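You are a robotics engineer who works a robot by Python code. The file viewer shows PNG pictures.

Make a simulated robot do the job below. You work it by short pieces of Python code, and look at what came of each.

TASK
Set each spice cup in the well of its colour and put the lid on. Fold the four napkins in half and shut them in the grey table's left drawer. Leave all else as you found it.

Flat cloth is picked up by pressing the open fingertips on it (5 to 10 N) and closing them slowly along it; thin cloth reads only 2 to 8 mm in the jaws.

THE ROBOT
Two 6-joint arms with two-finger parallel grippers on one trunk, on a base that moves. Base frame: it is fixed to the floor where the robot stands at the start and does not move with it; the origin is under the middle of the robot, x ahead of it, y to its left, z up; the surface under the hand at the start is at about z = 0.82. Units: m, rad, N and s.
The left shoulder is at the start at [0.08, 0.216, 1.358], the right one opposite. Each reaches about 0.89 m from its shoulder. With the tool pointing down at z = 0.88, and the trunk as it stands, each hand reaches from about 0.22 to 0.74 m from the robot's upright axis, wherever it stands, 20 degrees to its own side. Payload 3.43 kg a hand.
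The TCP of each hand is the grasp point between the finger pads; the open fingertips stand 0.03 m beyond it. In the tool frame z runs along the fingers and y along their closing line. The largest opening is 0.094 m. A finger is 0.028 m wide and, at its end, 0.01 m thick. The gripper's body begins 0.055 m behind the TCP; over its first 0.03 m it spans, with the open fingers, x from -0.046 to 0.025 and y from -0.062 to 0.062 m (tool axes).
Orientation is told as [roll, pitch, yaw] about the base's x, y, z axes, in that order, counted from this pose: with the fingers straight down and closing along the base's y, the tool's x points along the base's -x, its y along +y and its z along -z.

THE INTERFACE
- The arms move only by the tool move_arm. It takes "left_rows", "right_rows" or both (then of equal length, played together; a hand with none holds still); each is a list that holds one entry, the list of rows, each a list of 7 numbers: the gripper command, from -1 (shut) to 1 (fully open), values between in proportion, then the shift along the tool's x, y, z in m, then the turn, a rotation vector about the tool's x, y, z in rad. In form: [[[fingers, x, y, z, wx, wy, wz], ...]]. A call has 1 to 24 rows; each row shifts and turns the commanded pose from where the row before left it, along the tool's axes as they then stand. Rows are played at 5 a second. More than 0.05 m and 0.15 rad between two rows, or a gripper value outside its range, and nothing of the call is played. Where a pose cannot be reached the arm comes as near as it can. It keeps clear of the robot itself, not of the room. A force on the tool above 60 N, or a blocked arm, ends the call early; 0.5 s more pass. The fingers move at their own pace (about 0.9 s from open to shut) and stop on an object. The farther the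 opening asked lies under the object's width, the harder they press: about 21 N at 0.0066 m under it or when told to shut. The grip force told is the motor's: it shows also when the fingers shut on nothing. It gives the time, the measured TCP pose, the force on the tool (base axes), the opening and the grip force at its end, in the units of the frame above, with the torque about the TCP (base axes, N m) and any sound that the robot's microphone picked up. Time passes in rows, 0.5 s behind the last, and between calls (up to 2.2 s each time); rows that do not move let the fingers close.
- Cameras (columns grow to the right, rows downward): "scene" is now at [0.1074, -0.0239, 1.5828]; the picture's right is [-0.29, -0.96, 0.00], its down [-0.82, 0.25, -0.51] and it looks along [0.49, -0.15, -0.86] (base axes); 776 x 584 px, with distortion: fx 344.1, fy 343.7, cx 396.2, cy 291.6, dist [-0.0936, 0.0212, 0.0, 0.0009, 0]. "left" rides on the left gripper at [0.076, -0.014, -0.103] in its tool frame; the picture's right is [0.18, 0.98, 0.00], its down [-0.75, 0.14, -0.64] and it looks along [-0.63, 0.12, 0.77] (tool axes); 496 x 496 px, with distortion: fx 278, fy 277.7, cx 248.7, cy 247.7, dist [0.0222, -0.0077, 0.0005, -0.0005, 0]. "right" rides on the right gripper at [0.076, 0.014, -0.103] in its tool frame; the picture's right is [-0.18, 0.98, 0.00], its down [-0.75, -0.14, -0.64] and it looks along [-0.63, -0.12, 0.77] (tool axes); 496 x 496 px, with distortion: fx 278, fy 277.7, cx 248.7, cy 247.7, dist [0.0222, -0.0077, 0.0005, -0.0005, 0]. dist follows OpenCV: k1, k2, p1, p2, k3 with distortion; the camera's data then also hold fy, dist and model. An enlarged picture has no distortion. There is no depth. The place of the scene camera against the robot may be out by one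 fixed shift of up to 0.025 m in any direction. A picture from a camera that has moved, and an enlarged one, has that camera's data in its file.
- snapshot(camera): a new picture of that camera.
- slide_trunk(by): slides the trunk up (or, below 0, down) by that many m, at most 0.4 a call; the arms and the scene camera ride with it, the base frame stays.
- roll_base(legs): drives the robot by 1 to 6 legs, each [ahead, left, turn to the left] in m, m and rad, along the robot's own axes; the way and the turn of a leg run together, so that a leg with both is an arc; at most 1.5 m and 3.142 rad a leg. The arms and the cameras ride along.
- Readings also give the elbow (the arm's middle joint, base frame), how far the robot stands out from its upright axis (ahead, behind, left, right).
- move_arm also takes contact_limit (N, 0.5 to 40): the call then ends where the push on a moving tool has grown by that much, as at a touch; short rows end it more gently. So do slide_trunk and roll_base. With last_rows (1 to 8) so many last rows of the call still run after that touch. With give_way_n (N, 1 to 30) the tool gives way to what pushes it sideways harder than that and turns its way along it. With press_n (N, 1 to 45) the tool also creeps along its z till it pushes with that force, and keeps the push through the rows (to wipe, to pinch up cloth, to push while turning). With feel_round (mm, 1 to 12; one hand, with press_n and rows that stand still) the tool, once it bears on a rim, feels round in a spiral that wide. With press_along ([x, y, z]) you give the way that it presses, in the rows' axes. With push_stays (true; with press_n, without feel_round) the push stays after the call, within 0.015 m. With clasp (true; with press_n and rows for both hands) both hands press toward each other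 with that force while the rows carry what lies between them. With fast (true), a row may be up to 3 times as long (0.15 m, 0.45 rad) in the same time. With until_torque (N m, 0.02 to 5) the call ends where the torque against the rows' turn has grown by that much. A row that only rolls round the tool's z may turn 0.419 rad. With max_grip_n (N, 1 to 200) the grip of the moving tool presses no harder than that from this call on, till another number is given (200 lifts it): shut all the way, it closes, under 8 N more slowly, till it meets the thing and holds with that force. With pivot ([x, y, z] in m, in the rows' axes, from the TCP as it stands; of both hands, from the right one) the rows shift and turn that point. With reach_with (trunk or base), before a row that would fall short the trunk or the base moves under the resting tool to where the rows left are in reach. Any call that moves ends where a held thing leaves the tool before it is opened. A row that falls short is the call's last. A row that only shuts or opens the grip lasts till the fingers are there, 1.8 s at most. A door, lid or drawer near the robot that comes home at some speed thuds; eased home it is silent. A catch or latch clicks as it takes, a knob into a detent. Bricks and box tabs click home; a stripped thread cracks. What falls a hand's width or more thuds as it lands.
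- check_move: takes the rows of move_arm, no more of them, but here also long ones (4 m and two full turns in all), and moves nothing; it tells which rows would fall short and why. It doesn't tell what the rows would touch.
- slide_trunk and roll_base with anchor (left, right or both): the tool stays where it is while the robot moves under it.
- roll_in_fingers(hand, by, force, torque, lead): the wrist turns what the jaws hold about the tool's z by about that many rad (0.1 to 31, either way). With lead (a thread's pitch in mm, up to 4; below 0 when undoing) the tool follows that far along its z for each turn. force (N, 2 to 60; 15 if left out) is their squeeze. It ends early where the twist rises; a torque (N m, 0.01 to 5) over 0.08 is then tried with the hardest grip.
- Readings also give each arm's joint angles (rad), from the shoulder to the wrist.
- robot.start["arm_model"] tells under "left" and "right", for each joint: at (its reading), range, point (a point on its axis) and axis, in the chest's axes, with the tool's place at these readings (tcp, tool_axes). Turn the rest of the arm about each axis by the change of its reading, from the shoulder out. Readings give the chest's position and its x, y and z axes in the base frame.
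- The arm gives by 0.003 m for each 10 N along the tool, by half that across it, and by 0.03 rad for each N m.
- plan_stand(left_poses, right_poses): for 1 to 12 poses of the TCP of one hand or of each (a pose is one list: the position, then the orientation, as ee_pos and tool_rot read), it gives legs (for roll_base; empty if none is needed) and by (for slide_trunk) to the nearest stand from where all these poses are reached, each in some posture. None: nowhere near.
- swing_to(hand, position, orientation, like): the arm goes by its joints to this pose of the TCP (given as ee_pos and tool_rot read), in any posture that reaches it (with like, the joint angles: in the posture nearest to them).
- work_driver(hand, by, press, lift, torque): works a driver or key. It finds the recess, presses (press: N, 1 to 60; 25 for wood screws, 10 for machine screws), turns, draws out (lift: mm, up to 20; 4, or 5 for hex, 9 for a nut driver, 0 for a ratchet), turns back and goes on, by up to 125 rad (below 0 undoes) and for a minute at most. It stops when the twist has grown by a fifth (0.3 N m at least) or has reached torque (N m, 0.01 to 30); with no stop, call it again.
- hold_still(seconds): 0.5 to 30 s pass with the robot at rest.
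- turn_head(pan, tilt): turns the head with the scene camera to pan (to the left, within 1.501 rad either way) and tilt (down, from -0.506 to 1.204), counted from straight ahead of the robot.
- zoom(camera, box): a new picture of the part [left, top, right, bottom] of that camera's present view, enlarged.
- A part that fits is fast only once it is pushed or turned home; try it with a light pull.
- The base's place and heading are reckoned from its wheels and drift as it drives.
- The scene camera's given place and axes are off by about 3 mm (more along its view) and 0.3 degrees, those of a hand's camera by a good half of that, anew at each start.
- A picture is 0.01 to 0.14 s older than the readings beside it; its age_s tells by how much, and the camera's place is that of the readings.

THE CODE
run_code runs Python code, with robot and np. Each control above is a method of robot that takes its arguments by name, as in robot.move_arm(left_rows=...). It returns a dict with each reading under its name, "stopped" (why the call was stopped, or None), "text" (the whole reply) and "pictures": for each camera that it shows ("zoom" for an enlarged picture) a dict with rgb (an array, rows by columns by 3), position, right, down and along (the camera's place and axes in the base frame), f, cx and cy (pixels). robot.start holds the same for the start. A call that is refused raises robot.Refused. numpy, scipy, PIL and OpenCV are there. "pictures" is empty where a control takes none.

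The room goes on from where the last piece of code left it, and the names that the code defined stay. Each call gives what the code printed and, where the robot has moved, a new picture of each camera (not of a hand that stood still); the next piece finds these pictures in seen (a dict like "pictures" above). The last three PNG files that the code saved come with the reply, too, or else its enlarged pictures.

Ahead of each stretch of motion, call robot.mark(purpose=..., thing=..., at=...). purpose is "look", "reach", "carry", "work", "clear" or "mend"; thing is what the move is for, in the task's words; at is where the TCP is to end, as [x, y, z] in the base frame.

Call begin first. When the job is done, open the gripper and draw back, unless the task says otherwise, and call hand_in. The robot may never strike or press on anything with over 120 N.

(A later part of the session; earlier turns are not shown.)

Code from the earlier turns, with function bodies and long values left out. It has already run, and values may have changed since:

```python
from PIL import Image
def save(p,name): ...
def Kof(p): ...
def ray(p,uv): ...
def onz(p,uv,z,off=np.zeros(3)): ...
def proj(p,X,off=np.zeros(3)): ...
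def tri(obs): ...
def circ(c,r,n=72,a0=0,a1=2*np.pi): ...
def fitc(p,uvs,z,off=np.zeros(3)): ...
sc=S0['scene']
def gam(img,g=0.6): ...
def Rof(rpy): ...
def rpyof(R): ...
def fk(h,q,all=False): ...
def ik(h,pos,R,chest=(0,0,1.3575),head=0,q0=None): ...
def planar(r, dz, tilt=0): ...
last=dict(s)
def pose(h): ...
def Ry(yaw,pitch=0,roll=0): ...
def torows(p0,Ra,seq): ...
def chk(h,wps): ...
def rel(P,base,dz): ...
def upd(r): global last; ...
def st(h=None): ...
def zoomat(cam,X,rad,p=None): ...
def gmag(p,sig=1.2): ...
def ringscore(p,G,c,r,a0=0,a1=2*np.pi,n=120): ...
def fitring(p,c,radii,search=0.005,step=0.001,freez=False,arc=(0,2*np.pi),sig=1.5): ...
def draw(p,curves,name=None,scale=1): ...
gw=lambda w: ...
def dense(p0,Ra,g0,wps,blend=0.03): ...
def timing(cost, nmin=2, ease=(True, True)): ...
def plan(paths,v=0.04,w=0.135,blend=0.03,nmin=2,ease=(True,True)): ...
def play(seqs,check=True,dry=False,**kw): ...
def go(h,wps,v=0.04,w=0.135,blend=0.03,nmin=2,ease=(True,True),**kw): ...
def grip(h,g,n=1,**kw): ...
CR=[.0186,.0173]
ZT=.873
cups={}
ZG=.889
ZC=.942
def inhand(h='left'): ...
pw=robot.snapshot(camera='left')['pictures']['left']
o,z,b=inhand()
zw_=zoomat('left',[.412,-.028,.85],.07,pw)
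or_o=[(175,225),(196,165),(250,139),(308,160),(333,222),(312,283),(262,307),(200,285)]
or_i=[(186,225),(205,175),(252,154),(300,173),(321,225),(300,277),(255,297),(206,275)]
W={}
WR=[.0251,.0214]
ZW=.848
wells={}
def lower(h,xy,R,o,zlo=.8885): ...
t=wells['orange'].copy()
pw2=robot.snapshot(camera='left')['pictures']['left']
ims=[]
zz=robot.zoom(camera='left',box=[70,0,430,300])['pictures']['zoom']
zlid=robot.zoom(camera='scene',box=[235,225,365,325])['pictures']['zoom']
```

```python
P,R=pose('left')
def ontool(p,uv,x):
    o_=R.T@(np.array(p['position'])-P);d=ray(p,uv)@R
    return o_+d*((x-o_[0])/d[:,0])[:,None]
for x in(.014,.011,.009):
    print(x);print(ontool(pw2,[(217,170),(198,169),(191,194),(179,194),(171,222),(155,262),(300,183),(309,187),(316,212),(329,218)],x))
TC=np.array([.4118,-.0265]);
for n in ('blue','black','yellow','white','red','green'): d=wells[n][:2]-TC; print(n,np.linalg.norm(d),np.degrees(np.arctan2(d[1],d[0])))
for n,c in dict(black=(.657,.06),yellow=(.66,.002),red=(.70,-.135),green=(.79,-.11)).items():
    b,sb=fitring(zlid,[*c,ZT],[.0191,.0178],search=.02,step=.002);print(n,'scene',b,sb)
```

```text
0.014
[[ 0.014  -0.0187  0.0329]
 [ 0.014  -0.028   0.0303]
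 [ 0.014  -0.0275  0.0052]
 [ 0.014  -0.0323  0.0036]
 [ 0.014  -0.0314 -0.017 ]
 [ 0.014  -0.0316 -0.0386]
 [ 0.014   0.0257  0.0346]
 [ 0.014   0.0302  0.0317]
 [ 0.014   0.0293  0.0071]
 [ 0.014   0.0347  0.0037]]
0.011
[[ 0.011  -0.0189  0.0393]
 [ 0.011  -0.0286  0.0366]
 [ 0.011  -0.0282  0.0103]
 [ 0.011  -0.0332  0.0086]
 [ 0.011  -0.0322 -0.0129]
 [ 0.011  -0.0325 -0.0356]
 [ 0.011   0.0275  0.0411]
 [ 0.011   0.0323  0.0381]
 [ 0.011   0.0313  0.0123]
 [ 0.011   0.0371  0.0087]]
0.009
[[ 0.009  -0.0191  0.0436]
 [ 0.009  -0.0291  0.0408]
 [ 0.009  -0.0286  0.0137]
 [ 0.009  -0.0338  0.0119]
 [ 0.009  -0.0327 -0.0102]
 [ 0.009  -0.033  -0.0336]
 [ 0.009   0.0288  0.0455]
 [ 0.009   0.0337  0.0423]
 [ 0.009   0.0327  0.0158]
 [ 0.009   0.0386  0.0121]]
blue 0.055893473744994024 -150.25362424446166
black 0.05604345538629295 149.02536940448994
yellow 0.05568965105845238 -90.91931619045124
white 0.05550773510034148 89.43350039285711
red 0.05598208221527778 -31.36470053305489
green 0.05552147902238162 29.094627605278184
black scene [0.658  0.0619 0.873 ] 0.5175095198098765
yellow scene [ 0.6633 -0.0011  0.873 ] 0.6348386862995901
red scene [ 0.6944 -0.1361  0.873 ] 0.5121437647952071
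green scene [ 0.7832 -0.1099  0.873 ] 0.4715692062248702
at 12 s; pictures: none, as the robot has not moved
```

```python
TC=np.array([.4115,-.0266])
ANG=dict(green=29.2,white=89.2,black=149.2,blue=-150.8,yellow=-90.8,red=-30.8)
def wellxy(n): return TC+.0554*np.array([np.cos(np.radians(ANG[n])),np.sin(np.radians(ANG[n]))])
ZE=.924
def release_and_reach(n,c,prev,zend=ZG,R=None):
    R=Ry(0) if R is None else R
    P,_=pose('left')
    robot.mark(purpose='clear',thing=prev+' spice cup',at=[P[0],P[1],ZE])
    grip('left',gw(.0435))
    robot.mark(purpose='reach',thing=n+' spice cup',at=[c[0],c[1],ZG])
    wps=[((P[0],P[1],ZE+.004),R,gw(.0435)),((c[0],c[1],ZE+.004),R,gw(.053))]
    if zend<ZE: wps.append(((c[0],c[1],zend),R,gw(.053)))
    go('left',wps,v=.035,blend=.014)
def take_and_set(n):
    grip('left',gw(.029)); 
    w=last['left_gripper_width']; assert .034<w<.039,w
    o,z,b=inhand();print('in hand',o,'w',w)
    assert abs(o[0])<.004 and abs(o[1])<.003
    P,_=pose('left');t=wellxy(n)-(Ry(0)@np.array([o[0]+.0002,0,0]))[:2]
    robot.mark(purpose='carry',thing=n+' spice cup',at=[t[0],t[1],.893])
    go('left',[((P[0],P[1],ZC+.002),Ry(0)),((t[0],t[1],ZC+.002),),((t[0],t[1],.908),)],v=.035,blend=.012)
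    print('above',pose('left')[0],t)
    go('left',[((t[0],t[1],.8895),Ry(0))],v=.005,ease=(False,False),contact_limit=5)
    st('left')
    assert last['left_ee_pos'][2]<.8965
    return robot.snapshot(camera='left')['pictures']['left']
release_and_reach('blue',cups['blue'],'orange'); st('left')
pb=robot.snapshot(camera='left')['pictures']['left'];save(pb,'z1.png')
p_=take_and_set('blue')
```

```text
> left joints allow a turn about the tool's z of: [3.316, -2.618]
left pos [0.5343, -0.0174, 0.8882] rot [-0.002, 0.007, 0.0] F [0.2, 1.0, 0.1] w 0.0527 gf 0.1
t 15.8 chest [0.0479, -0.096, 1.4176] base [0.0466, -0.0939, -0.005] stopped None
in hand [0.0013 0.0007 0.017 ] w 0.0367
  > left joints allow a turn about the tool's z of: [3.491, -2.269]
above [ 0.3648 -0.0532  0.9072] [ 0.3646 -0.0536]
STOPPED stopped in row 4 (left hand): the force on the tool changed by as much as was asked; the commanded pose now lies on the row's line, as far along as the tool got
  > left joints allow a turn about the tool's z of: [3.491, -2.269]
  > stopped in row 4 (left hand): the force on the tool changed by as much as was asked; the commanded pose now lies on the row's line, as far along as the tool got
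left pos [0.3645, -0.0534, 0.8929] rot [0.002, 0.002, 0.0] F [-2.1, -1.0, 1.9] w 0.0367 gf 17.0
t 20.6 chest [0.0482, -0.096, 1.4175] base [0.0467, -0.0939, -0.005] stopped stopped in row 4 (left hand): the force on the tool changed by as much as was asked; the commanded pose now lies on the row's line, as far along as the tool got
at 21 s; pictures: scene, left, z1.png
```

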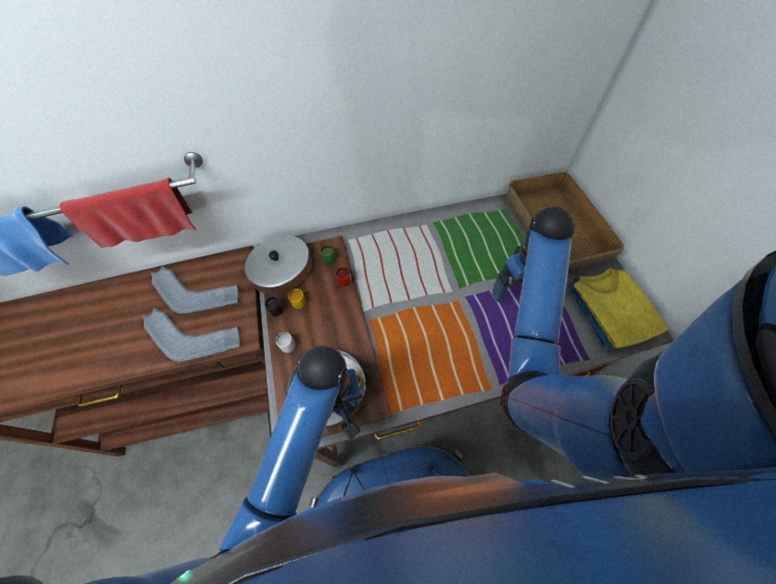

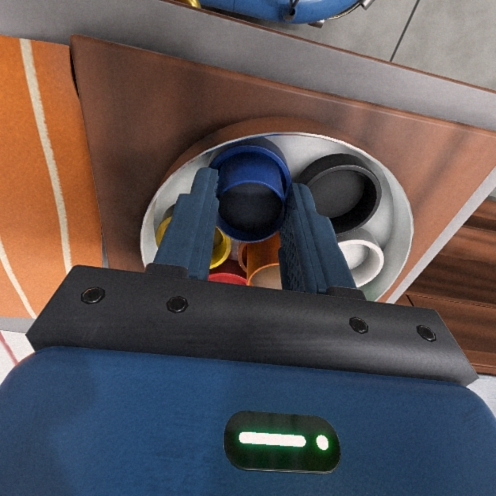

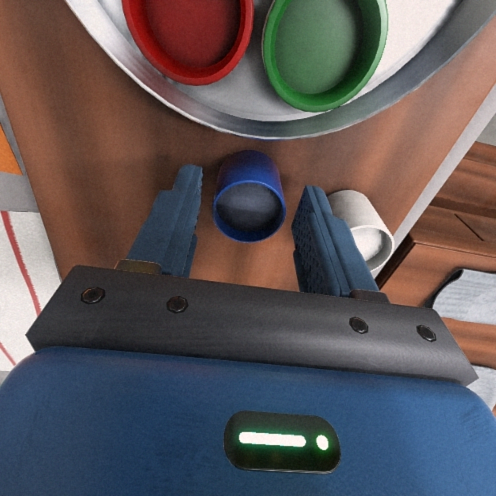

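```python
release_and_reach('white',cups['white'],'blue'); st('left')
p_=take_and_set('white'); save(p_,'z1.png')
release_and_reach('yellow',cups['yellow'],'white'); st('left')
py=robot.snapshot(camera='left')['pictures']['left']
zk=zoomat('left',[.656,.062,.86],.035,py)
b,sb=fitring(zk,[.656,.064,ZT],CR,search=.008);print('black',b,sb)
cups['black']=b
Image.fromarray(np.hstack([py['rgb'],draw(zk,[circ(b,.0186,36),circ(b-[0,0,.037],.0186,36)])])).save('z2.png')
p_=take_and_set('yellow')
```

```text
> left joints allow a turn about the tool's z of: [3.142, -2.793]
left pos [0.5483, 0.0473, 0.8897] rot [0.0, -0.002, -0.002] F [-1.1, 0.0, 1.1] w 0.0527 gf 0.0
t 23.8 chest [0.0483, -0.096, 1.4176] base [0.0466, -0.0939, -0.005] stopped None
in hand [0.0006 0.0007 0.0179] w 0.0367
  > left joints allow a turn about the tool's z of: [3.316, -2.618]
above [0.4129 0.0286 0.9076] [0.4131 0.0288]
STOPPED stopped in row 4 (left hand): the force on the tool changed by as much as was asked; the commanded pose now lies on the row's line, as far along as the tool got
  > left joints allow a turn about the tool's z of: [3.316, -2.618]
  > stopped in row 4 (left hand): the force on the tool changed by as much as was asked; the commanded pose now lies on the row's line, as far along as the tool got
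left pos [0.4139, 0.0283, 0.8939] rot [0.0, 0.0, -0.002] F [-0.6, 0.7, 1.4] w 0.0367 gf 16.8
t 28.3 chest [0.0483, -0.096, 1.4175] base [0.0467, -0.0939, -0.005] stopped stopped in row 4 (left hand): the force on the tool changed by as much as was asked; the commanded pose now lies on the row's line, as far along as the tool got
  > left joints allow a turn about the tool's z of: [3.142, -2.793]
left pos [0.661, 0.0036, 0.8896] rot [-0.003, -0.002, 0.007] F [-1.8, 1.3, -0.5] w 0.0527 gf 0.0
t 31.6 chest [0.048, -0.0959, 1.4176] base [0.0466, -0.0939, -0.005] stopped None
black [0.6559 0.0623 0.873 ] 0.39262692746813393
in hand [-0.0009  0.0005  0.0172] w 0.0367
  > left joints allow a turn about the tool's z of: [3.491, -2.269]
above [ 0.4104 -0.0815  0.908 ] [ 0.41  -0.082]
STOPPED stopped in row 4 (left hand): the force on the tool changed by as much as was asked; the commanded pose now lies on the row's line, as far along as the tool got
  > left joints allow a turn about the tool's z of: [3.491, -2.269]
  > stopped in row 4 (left hand): the force on the tool changed by as much as was asked; the commanded pose now lies on the row's line, as far along as the tool got
left pos [0.4105, -0.0819, 0.8934] rot [0.0, 0.003, -0.002] F [-1.0, -0.9, 1.7] w 0.0367 gf 20.8
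t 37.2 chest [0.0481, -0.096, 1.4175] base [0.0467, -0.0939, -0.005] stopped stopped in row 4 (left hand): the force on the tool changed by as much as was asked; the commanded pose now lies on the row's line, as far along as the tool got
at 37 s; pictures: scene, left, z1.png, z2.png
```

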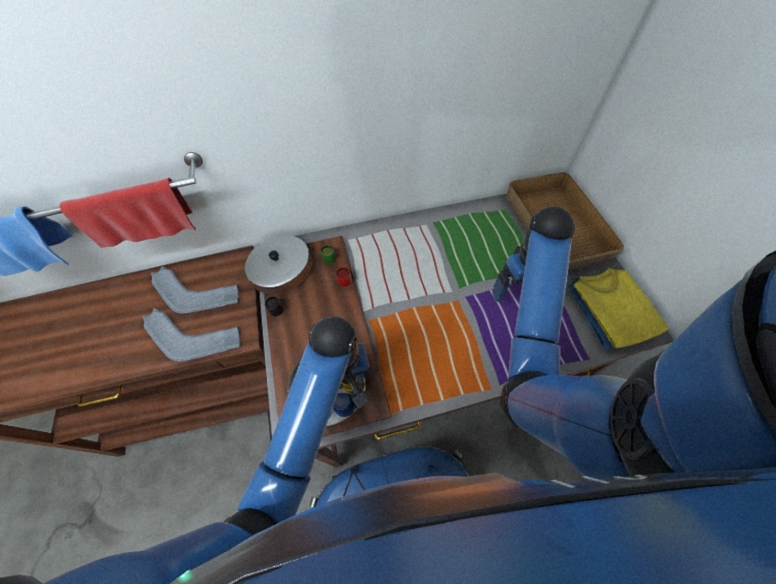

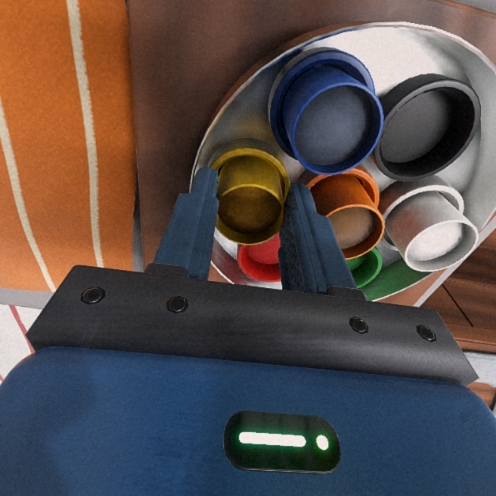

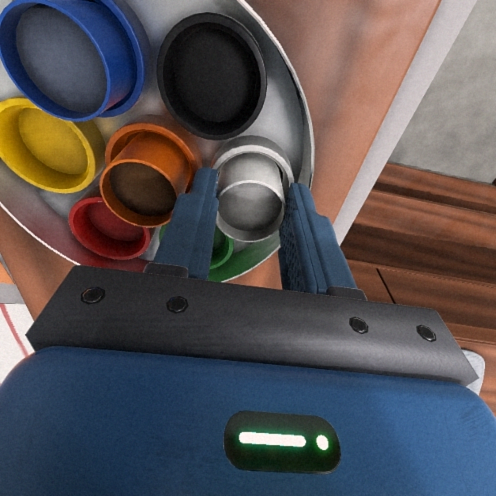

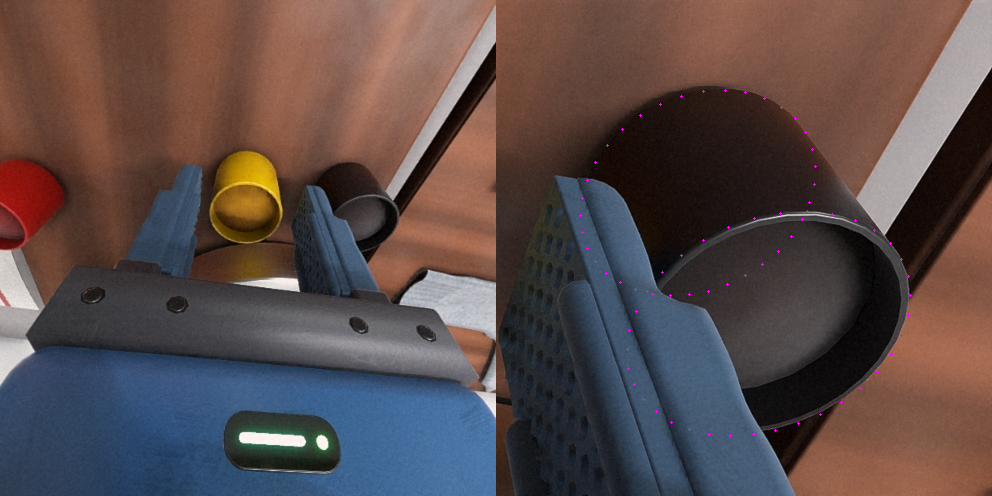

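```python
release_and_reach('black',cups['black'],'yellow'); st('left')
save(robot.snapshot(camera='left')['pictures']['left'],'z1.png')
p_=take_and_set('black')
zlid=robot.zoom(camera='scene',box=[235,225,365,325])['pictures']['zoom']
for z in(.87,.875,.88):
    print('lid top',z,fitc(zlid,[(70,250),(95,170),(180,95),(300,63),(400,88),(445,170),(420,250),(340,322),(220,360),(110,335)],z))
print('lid bottom',fitc(zlid,[(140,378),(185,397),(240,402),(330,385),(410,330),(455,265),(467,215)],.836))
print('knob',[(z,fitc(zlid,[(211,172),(222,156),(240,150),(258,156),(266,170),(256,186),(238,192),(220,187)],z)[0]) for z in(.89,.9,.91)])
```

```text
> left joints allow a turn about the tool's z of: [2.967, -2.793]
left pos [0.6559, 0.0619, 0.8905] rot [0.004, -0.005, -0.002] F [-1.4, -0.3, 0.9] w 0.0527 gf 0.1
t 40.6 chest [0.0482, -0.096, 1.4176] base [0.0466, -0.0939, -0.005] stopped None
in hand [-0.0008  0.0005  0.0179] w 0.0367
  > left joints allow a turn about the tool's z of: [3.316, -2.443]
above [0.3632 0.0009 0.9083] [0.3633 0.0018]
STOPPED stopped in row 4 (left hand): the force on the tool changed by as much as was asked; the commanded pose now lies on the row's line, as far along as the tool got
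  > left joints allow a turn about the tool's z of: [3.491, -2.443]
  > stopped in row 4 (left hand): the force on the tool changed by as much as was asked; the commanded pose now lies on the row's line, as far along as the tool got
left pos [0.3636, 0.0012, 0.8941] rot [0.002, -0.002, 0.005] F [-0.5, -0.3, 0.9] w 0.0367 gf 20.7
t 46.3 chest [0.0484, -0.0961, 1.4175] base [0.0467, -0.0939, -0.005] stopped stopped in row 4 (left hand): the force on the tool changed by as much as was asked; the commanded pose now lies on the row's line, as far along as the tool got
lid top 0.87 (array([0.7974, 0.0333, 0.0892]), np.float64(0.0049049925311462905))
lid top 0.875 (array([0.7932, 0.0323, 0.0886]), np.float64(0.004873257330835337))
lid top 0.88 (array([0.7891, 0.0314, 0.088 ]), np.float64(0.004841522128546105))
lid bottom (array([0.804 , 0.0366, 0.0974]), np.float64(0.0009774505238578646))
knob [(0.89, array([0.8034, 0.0361, 0.0128])), (0.9, array([0.7948, 0.0341, 0.0126])), (0.91, array([0.7862, 0.032 , 0.0124]))]
at 46 s; pictures: scene, left, z1.png
```

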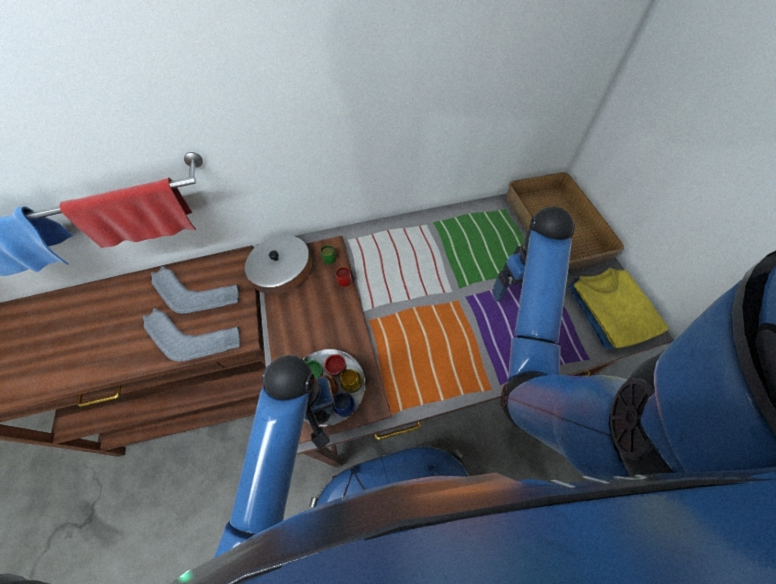

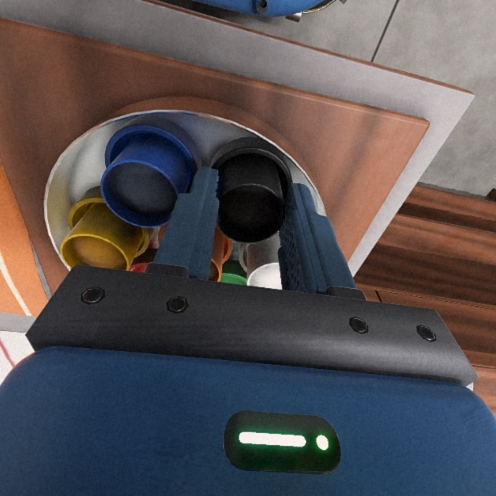

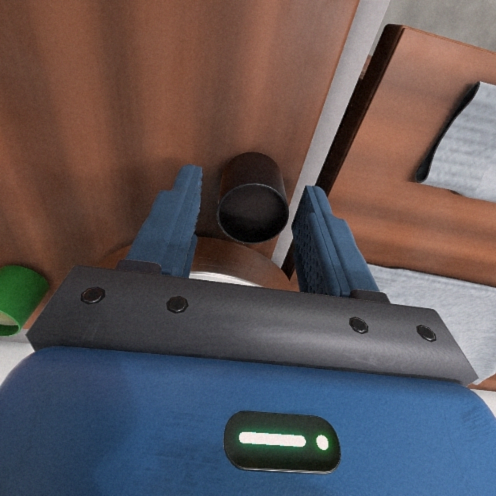

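```python
scA=robot.snapshot(camera='scene')['pictures']['scene']
zk=robot.zoom(camera='scene',box=[495,160,695,360])['pictures']['zoom'];save(zk,'z1.png')
print('table edge',onz(p_,[(163,0),(300,39),(473,94),(400,215),(355,285)],.82))
print('board',onz(p_,[(0,18),(200,66),(430,122),(380,215)],.836))
for n,a,b in (('basket near-left rim',(576,231),(567,262)),('far-left',(535,152),(511,181)),('far-right',(591,144),(567,173)),('near-right',(651,213),(623,246))):
    print(n,tri([(sc,a),(scA,b)]))
zb=robot.zoom(camera='scene',box=[260,400,480,530])['pictures']['zoom'];Image.fromarray(gam(zb['rgb'])).save('z2.png')
pr=robot.snapshot(camera='right')['pictures']['right']
save(robot.zoom(camera='right',box=[0,200,200,400])['pictures']['zoom'],'z3.png')
```

```text
table edge [[ 0.2905 -0.0533  0.82  ]
 [ 0.2922  0.0141  0.82  ]
 [ 0.2979  0.1167  0.82  ]
 [ 0.3792  0.1199  0.82  ]
 [ 0.458   0.1203  0.82  ]]
board [[ 0.3098 -0.1195  0.836 ]
 [ 0.3107 -0.0325  0.836 ]
 [ 0.313   0.0915  0.836 ]
 [ 0.3733  0.0945  0.836 ]]
basket near-left rim (array([ 0.6414, -0.8521,  0.7141]), [np.float64(0.023755009856142418), np.float64(0.023755009856142578)])
far-left (array([ 0.886 , -0.7396,  0.8796]), [np.float64(7.893343474461493e-05), np.float64(7.893343474464322e-05)])
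far-right (array([ 0.8399, -0.9123,  0.9124]), [np.float64(7.805081662083932e-05), np.float64(7.805081662112509e-05)])
near-right (array([ 0.5339, -0.9136,  0.9011]), [np.float64(0.0003436711233219965), np.float64(0.0003436711233219428)])
at 46 s; pictures: z1.png, z2.png, z3.png
```

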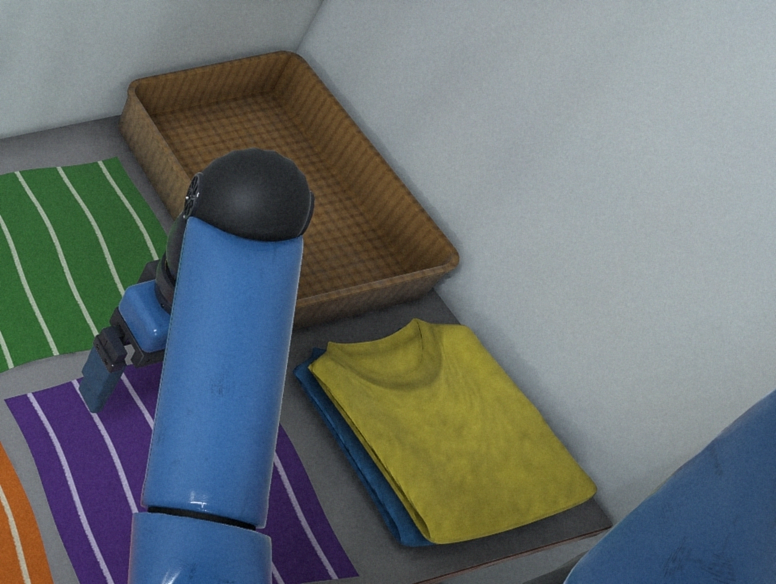

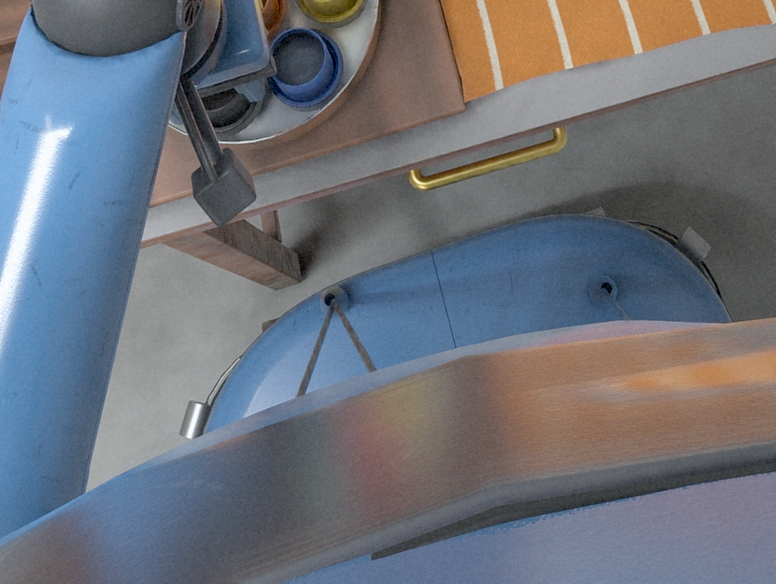

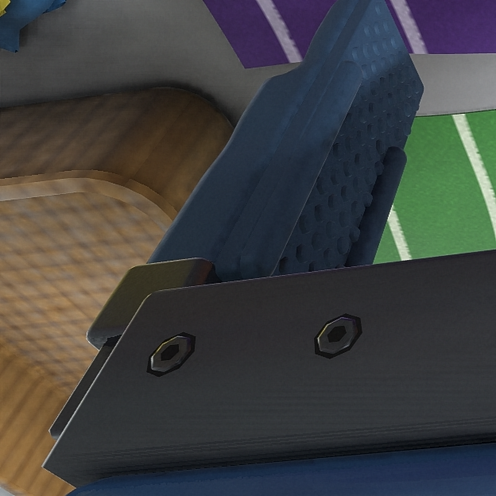

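```python
P,_=pose('left')
robot.mark(purpose='clear',thing='black spice cup',at=[P[0],P[1],.935])
grip('left',gw(.0435))
play(plan({'left':[((P[0],P[1],.928),Ry(0),gw(.0435)),((P[0]+.02,P[1]+.07,.938),Ry(0),gw(.055))],'right':[((.47,-.47,.94),Ry(0)),((.43,-.38,.935),Ry(0))]},v=.04,blend=.012))
pA=robot.snapshot(camera='left')['pictures']['left']
robot.mark(purpose='reach',thing='red spice cup',at=[.694,-.133,ZG])
r=upd(robot.roll_base(legs=[[0,-.085,0],[.085,-.09,0]]))
st()
```

```text
> left joints allow a turn about the tool's z of: [3.142, -2.793]
  > right joints allow a turn about the tool's z of: [3.142, -2.793]
left pos [0.4678, -0.1047, 0.9376] rot [0.002, 0.002, 0.0] F [-0.6, 0.2, 0.1] w 0.0537 gf 0.0
right pos [0.5162, -0.5563, 0.9346] rot [0.0, 0.002, 0.002] F [2.0, 0.6, 0.8] w 0.0938 gf 0.0
t 51.3 chest [0.134, -0.2734, 1.4175] base [0.1318, -0.2734, 0.006] stopped None
at 51 s; pictures: scene, right, left
```

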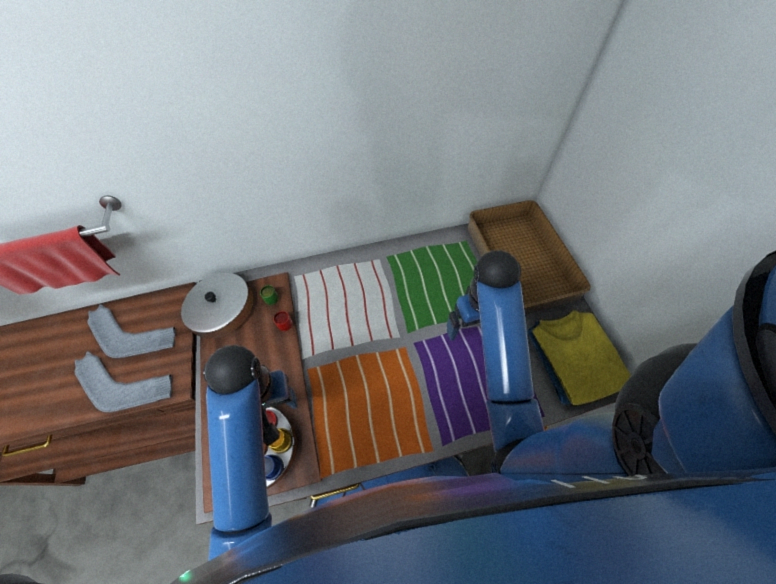

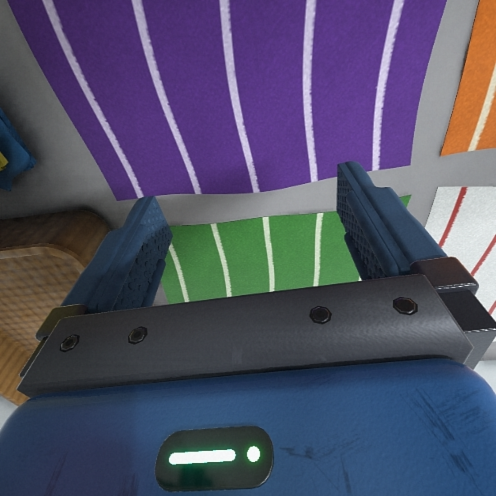

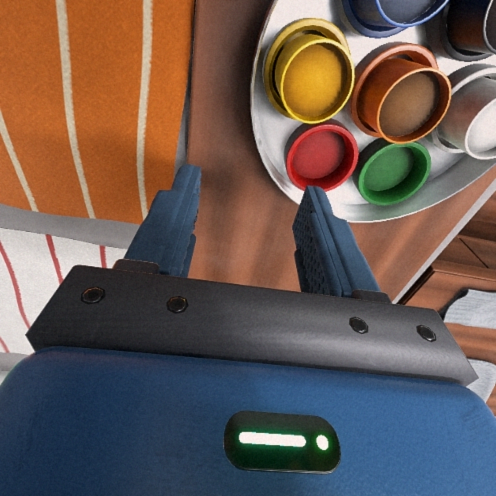

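```python
sn=robot.snapshot(camera='left'); pB=sn['pictures']['left']
print(sn['text'][:600])
print(pB['position'],seen['left']['position'])
ims=[];WR2=[.0247,.0211]
for n in('red','green'):
    zz=zoomat('left',[*wellxy(n),.85],.037,pB)
    b,sb=fitring(zz,[*wellxy(n),.851],WR2,search=.01)
    print(n,b,round(sb,3),b[:2]-wellxy(n)); wells[n]=b
    ims.append(draw(zz,[circ(b,WR2[0],36),circ(b,WR2[1],36)]))
for n,c in(('yellow',wellxy('yellow')),('orange',TC)):
    zz=zoomat('left',[*c,.87],.037,pB)
    b,sb=fitring(zz,[*c,.877],CR,search=.01,freez=True)
    print(n,b,round(sb,3),b[:2]-c)
    ims.append(draw(zz,[circ(b,CR[0],36)]))
Image.fromarray(np.vstack([np.hstack(ims[:2]),np.hstack(ims[2:])])).save('z1.png')
scB=robot.snapshot(camera='scene')['pictures']['scene']
zlid=robot.zoom(camera='scene',box=[175,255,315,355])['pictures']['zoom'];save(zlid,'z2.png')
for n,c in dict(red=(.694,-.135),green=(.783,-.11)).items():
    cups[n],sb=fitring(zlid,[*c,ZT],[.0191,.0178],search=.02,step=.002);print(n,'scene',cups[n],sb)
zn=robot.zoom(camera='scene',box=[280,230,580,490])['pictures']['zoom'];save(zn,'z3.png')
```

```text
taken
[ 0.3912 -0.1191  1.0393] [ 0.3912 -0.1191  1.0393]
red [ 0.4595 -0.0539  0.851 ] 0.404 [0.0004 0.001 ]
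green [0.46   0.0009 0.851 ] 0.353 [0.0001 0.0005]
yellow [ 0.4119 -0.0794  0.8767] 0.679 [0.0012 0.0026]
orange [ 0.4134 -0.0251  0.8766] 0.69 [0.0019 0.0015]
red scene [ 0.6926 -0.1307  0.873 ] 0.5301396248380164
green scene [ 0.7814 -0.1047  0.873 ] 0.4922237279113711
at 51 s; pictures: z1.png, z2.png, z3.png
```

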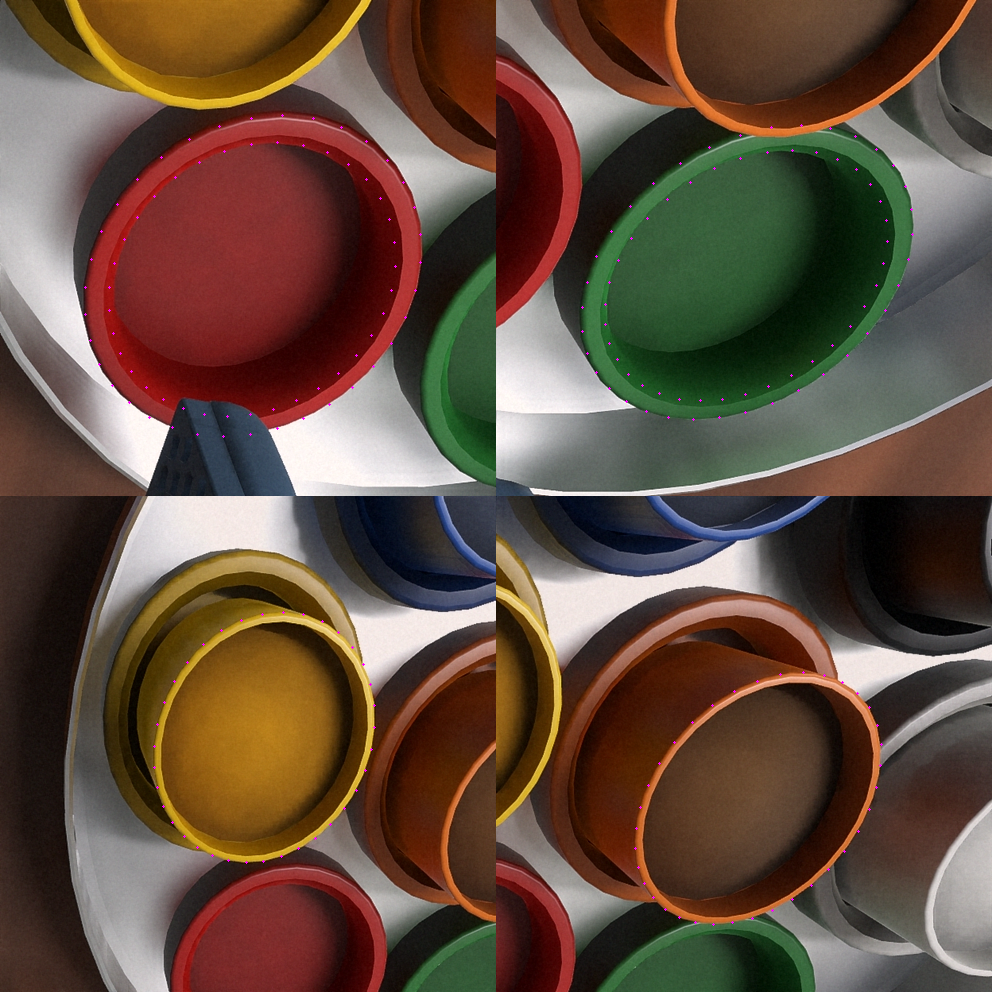

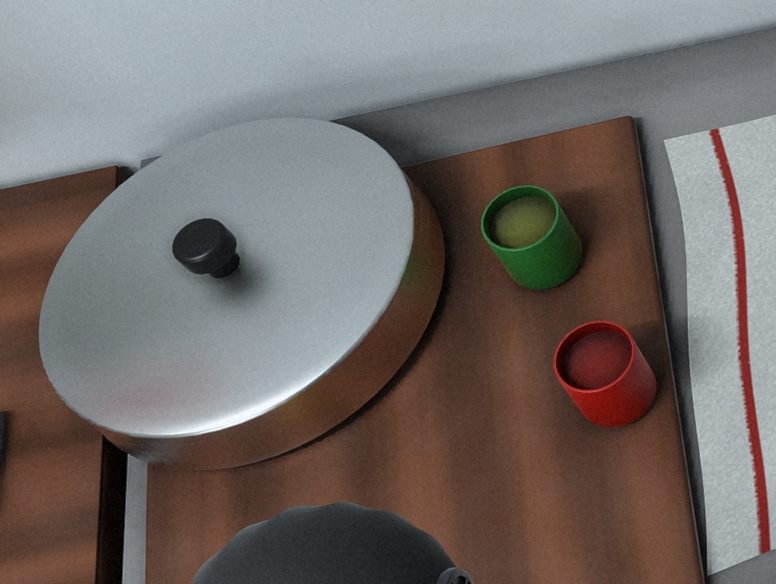

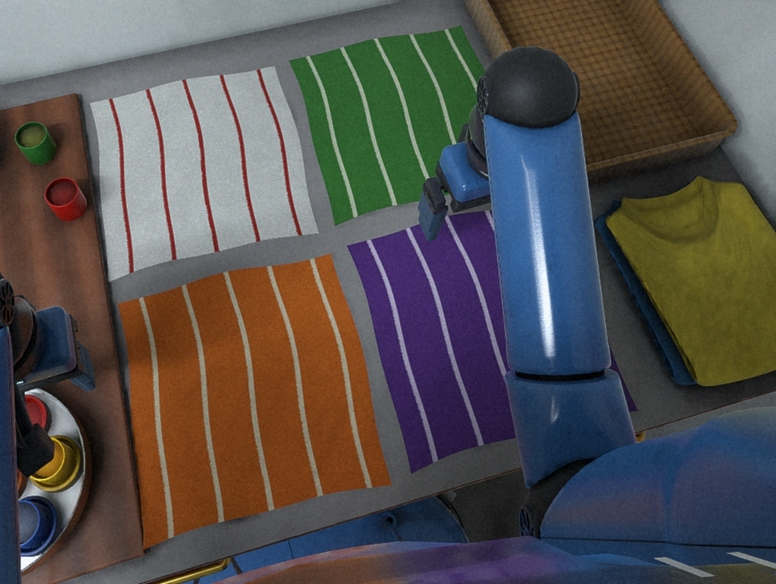

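```python
TC=TC+[.0005,.001]
robot.mark(purpose='reach',thing='red spice cup',at=[.691,-.128,ZG])
go('left',[((.67,-.127,.935),Ry(0),gw(.054)),((.691,-.128,.916),Ry(0),gw(.054))],v=.04,blend=.02)
pq=robot.snapshot(camera='left')['pictures']['left'];ims=[pq['rgb']]
for n in('red','green'):
    zz=zoomat('left',cups[n]-[0,0,.012],.037,pq)
    b,sb=fitring(zz,cups[n]+[-.002,.003,0],CR,search=.008);print(n,b,sb,b-cups[n]);cups[n+'2']=b
    ims.append(draw(zz,[circ(b,CR[0],36),circ(b-[0,0,.037],CR[0],36)]))
Image.fromarray(np.hstack(ims)).save('z1.png')
c=cups['red2'];assert np.linalg.norm(c[:2]-[.691,-.128])<.007
go('left',[((c[0],c[1],.905),Ry(0)),((c[0],c[1],ZG),)],v=.025)
p_=take_and_set('red')
```

```text
> left joints allow a turn about the tool's z of: [3.142, -2.793]
red [ 0.6915 -0.1279  0.873 ] 0.501094988239161 [-0.0011  0.0027  0.    ]
green [ 0.7772 -0.1025  0.873 ] 0.23317733411535901 [-0.0042  0.0022  0.    ]
  > left joints allow a turn about the tool's z of: [3.142, -2.793]
in hand [-0.0001  0.0005  0.0163] w 0.0367
  > left joints allow a turn about the tool's z of: [2.967, -2.967]
above [ 0.4596 -0.0539  0.9073] [ 0.4597 -0.054 ]
STOPPED stopped in row 4 (left hand): the force on the tool changed by as much as was asked; the commanded pose now lies on the row's line, as far along as the tool got
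  > left joints allow a turn about the tool's z of: [2.967, -2.967]
  > stopped in row 4 (left hand): the force on the tool changed by as much as was asked; the commanded pose now lies on the row's line, as far along as the tool got
left pos [0.4601, -0.0542, 0.8929] rot [0.0, 0.0, 0.0] F [-0.9, -1.0, 1.5] w 0.0367 gf 16.8
t 59.4 chest [0.1323, -0.2726, 1.4175] base [0.1316, -0.2733, 0.006] stopped stopped in row 4 (left hand): the force on the tool changed by as much as was asked; the commanded pose now lies on the row's line, as far along as the tool got
at 59 s; pictures: scene, left, z1.png
```

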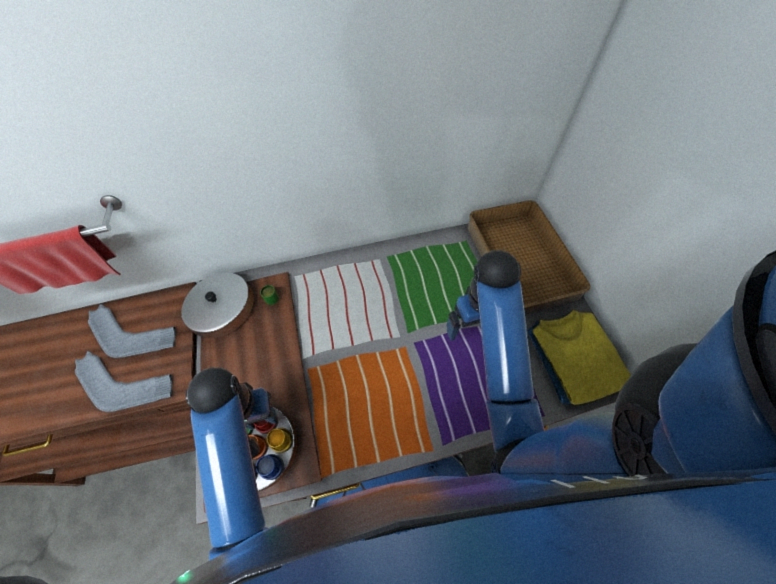

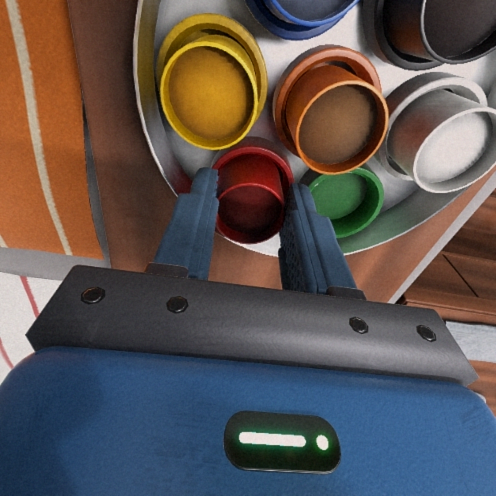

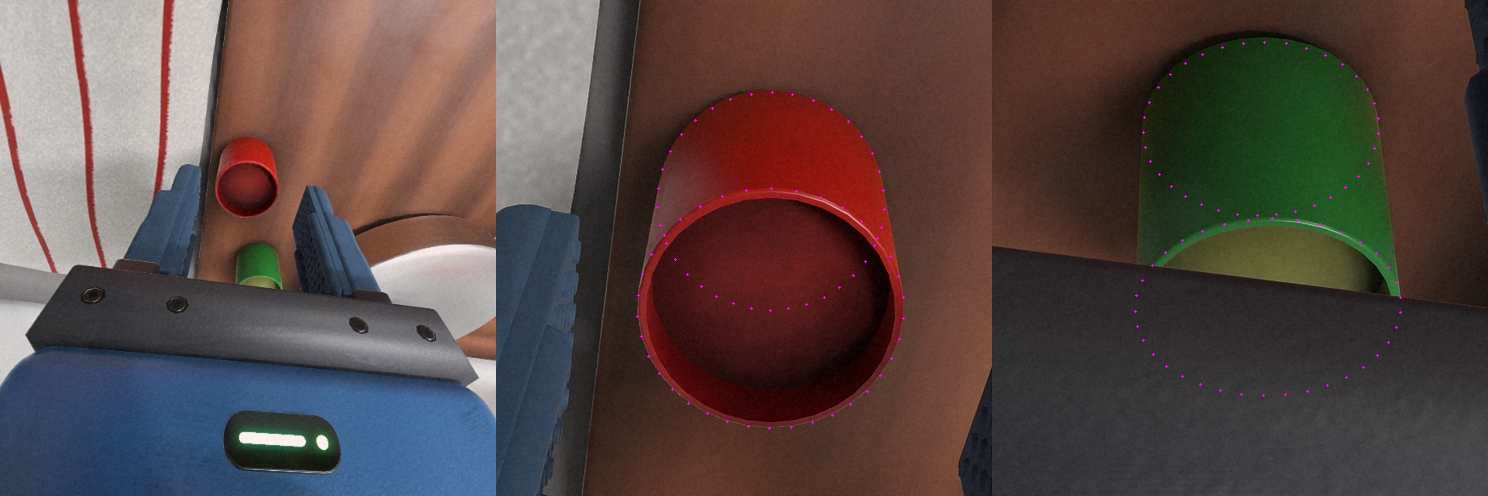

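```python
lb=fitc(pq,[(352,235),(380,222),(410,216),(440,216),(470,222)],.836);print(lb)
print(onz(pq,[(352,235),(380,222),(410,216),(440,216),(470,222)],.836))
print(fitc(zlid,[(150,463),(200,470),(280,450),(370,395),(425,325),(444,260),(435,205)],.836))
c=np.array([.778,-.1025,ZT])
lid_scene=fitc(zlid,[(150,463),(200,470),(280,450),(370,395),(425,325),(444,260),(435,205)],.836)[0]
gap=np.linalg.norm(lid_scene[:2]+[-.002,.003]-c[:2])-lid_scene[2];print('cup centre to lid',gap)
assert gap>.041
release_and_reach('green',c,'red'); st('left')
pg=robot.snapshot(camera='left')['pictures']['left'];save(pg,'z1.png')
zg_=robot.zoom(camera='left',box=[300,100,496,330])['pictures']['zoom'];save(zg_,'z2.png')
p_=take_and_set('green')
```

```text
(array([0.7917, 0.0345, 0.0877]), np.float64(0.0007722293672765557))
[[ 0.735  -0.0319  0.836 ]
 [ 0.7187 -0.0155  0.836 ]
 [ 0.7093  0.0046  0.836 ]
 [ 0.7051  0.0274  0.836 ]
 [ 0.7059  0.0539  0.836 ]]
(array([0.8066, 0.0439, 0.1   ]), np.float64(0.0011664349963354803))
cup centre to lid 0.05176946944315812
  > left joints allow a turn about the tool's z of: [2.967, -2.793]
left pos [0.7775, -0.1023, 0.8899] rot [-0.005, 0.002, 0.0] F [-1.5, 0.3, 0.7] w 0.0517 gf 0.1
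t 63.2 chest [0.1323, -0.2725, 1.4176] base [0.1316, -0.2733, 0.006] stopped None
in hand [-0.0012  0.0006  0.0173] w 0.0367
  > left joints allow a turn about the tool's z of: [2.618, -3.142]
above [0.4587 0.001  0.9072] [0.4594 0.0014]
STOPPED stopped in row 4 (left hand): the force on the tool changed by as much as was asked; the commanded pose now lies on the row's line, as far along as the tool got
  > left joints allow a turn about the tool's z of: [2.618, -3.142]
  > stopped in row 4 (left hand): the force on the tool changed by as much as was asked; the commanded pose now lies on the row's line, as far along as the tool got
left pos [0.459, 0.0015, 0.8934] rot [-0.005, 0.0, 0.0] F [-0.9, 1.1, 0.9] w 0.0367 gf 21.0
t 68.7 chest [0.1324, -0.2725, 1.4175] base [0.1316, -0.2733, 0.006] stopped stopped in row 4 (left hand): the force on the tool changed by as much as was asked; the commanded pose now lies on the row's line, as far along as the tool got
at 69 s; pictures: scene, left, z1.png, z2.png
```

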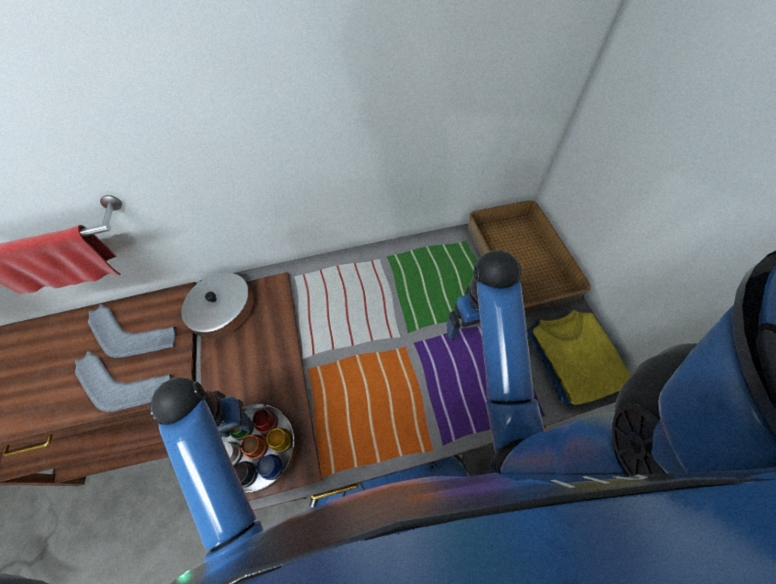

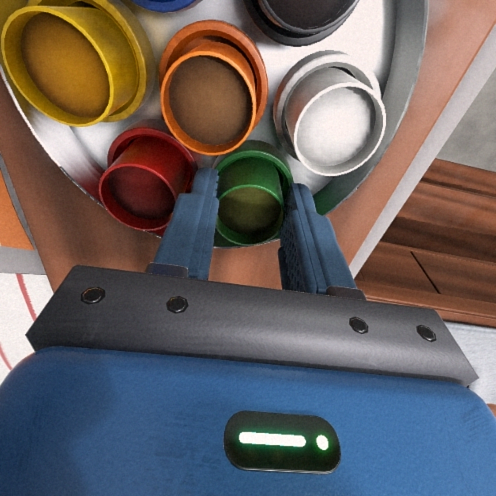

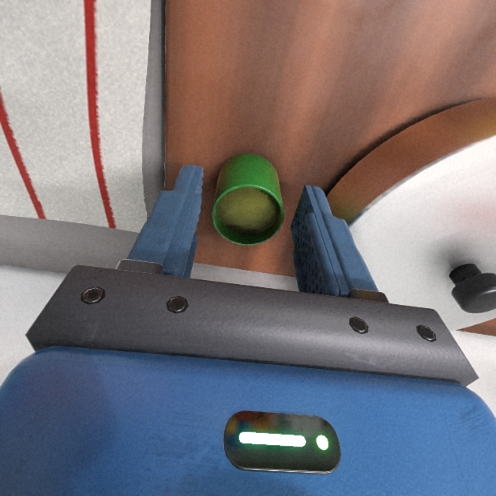

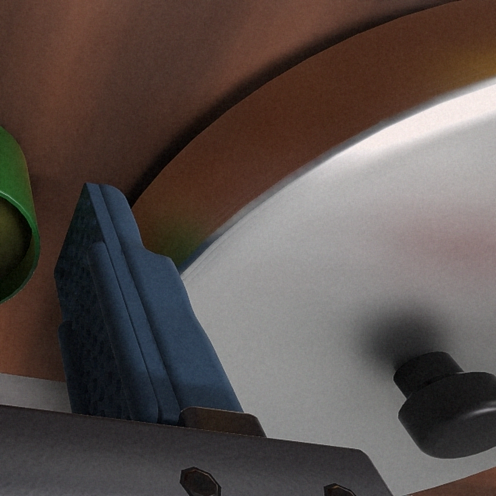

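```python
print(fitc(zg_,[(131,205),(170,162),(230,110),(300,65),(380,27),(460,2)],.836))
print('knob top',tri([(zg_,(470,428)),(zlid,(201,242),np.array([-.002,.003,0]))]))
print('stem base',tri([(zg_,(424,374)),(zlid,(224,266),np.array([-.002,.003,0]))]))
P,_=pose('left')
K=np.array([.793,.037])
sq=plan({'left':[((P[0],P[1],.93),Ry(0),gw(.0435)),((.70,.03,.945),Ry(0),gw(.05)),((K[0]-.005,K[1],.945),Ry(0),gw(.05)),((K[0],K[1],.903),Ry(0),gw(.05))]},blend=.014)
play(sq,dry=True)
```

```text
(array([0.8065, 0.0469, 0.1039]), np.float64(0.00012417938844309917))
knob top (array([0.8046, 0.0475, 0.8815]), [np.float64(0.0005203380897642495), np.float64(0.0005203380897640749)])
stem base (array([0.8035, 0.0462, 0.8604]), [np.float64(0.000317259387210208), np.float64(0.0003172593872105748)])
12 rows: every row is in reach
at 69 s; pictures: scene
```

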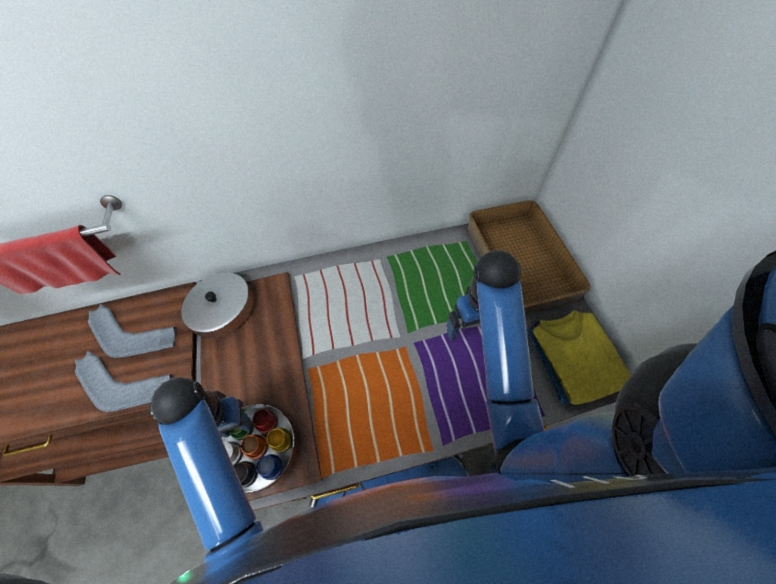

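```python
K=np.array([.804,.046])
for z in(.905,.9,.894):
    print(z,chk('left',[((.7,.03,.93),Ry(0)),((K[0],K[1],.93),Ry(0)),((K[0],K[1],z),Ry(0))]))
robot.mark(purpose='clear',thing='green spice cup',at=[P[0],P[1],.93])
grip('left',gw(.0435))
robot.mark(purpose='reach',thing='lid',at=[K[0],K[1],.896])
go('left',[((P[0],P[1],.928),Ry(0),gw(.0435)),((.72,.04,.932),Ry(0),gw(.046)),((K[0]-.004,K[1],.925),Ry(0),gw(.046))],blend=.014)
st('left')
pk=robot.snapshot(camera='left')['pictures']['left']
zk=zoomat('left',[K[0],K[1],.875],.03,pk);save(zk,'z1.png')
zt=robot.zoom(camera='scene',box=[205,395,310,500])['pictures']['zoom'];save(zt,'z2.png')
zk2=robot.zoom(camera='left',box=[60,0,460,330])['pictures']['zoom'];save(zk2,'z3.png')
```

```text
0.905 every row is in reach
0.9 every row is in reach
0.894 every row is in reach
  > left joints allow a turn about the tool's z of: [2.793, -3.142]
left pos [0.8006, 0.046, 0.9248] rot [0.002, 0.007, 0.0] F [-1.3, -0.1, 0.1] w 0.0466 gf 0.2
t 72.3 chest [0.1325, -0.2726, 1.4175] base [0.1316, -0.2733, 0.006] stopped None
at 72 s; pictures: scene, left, z1.png, z2.png, z3.png
```

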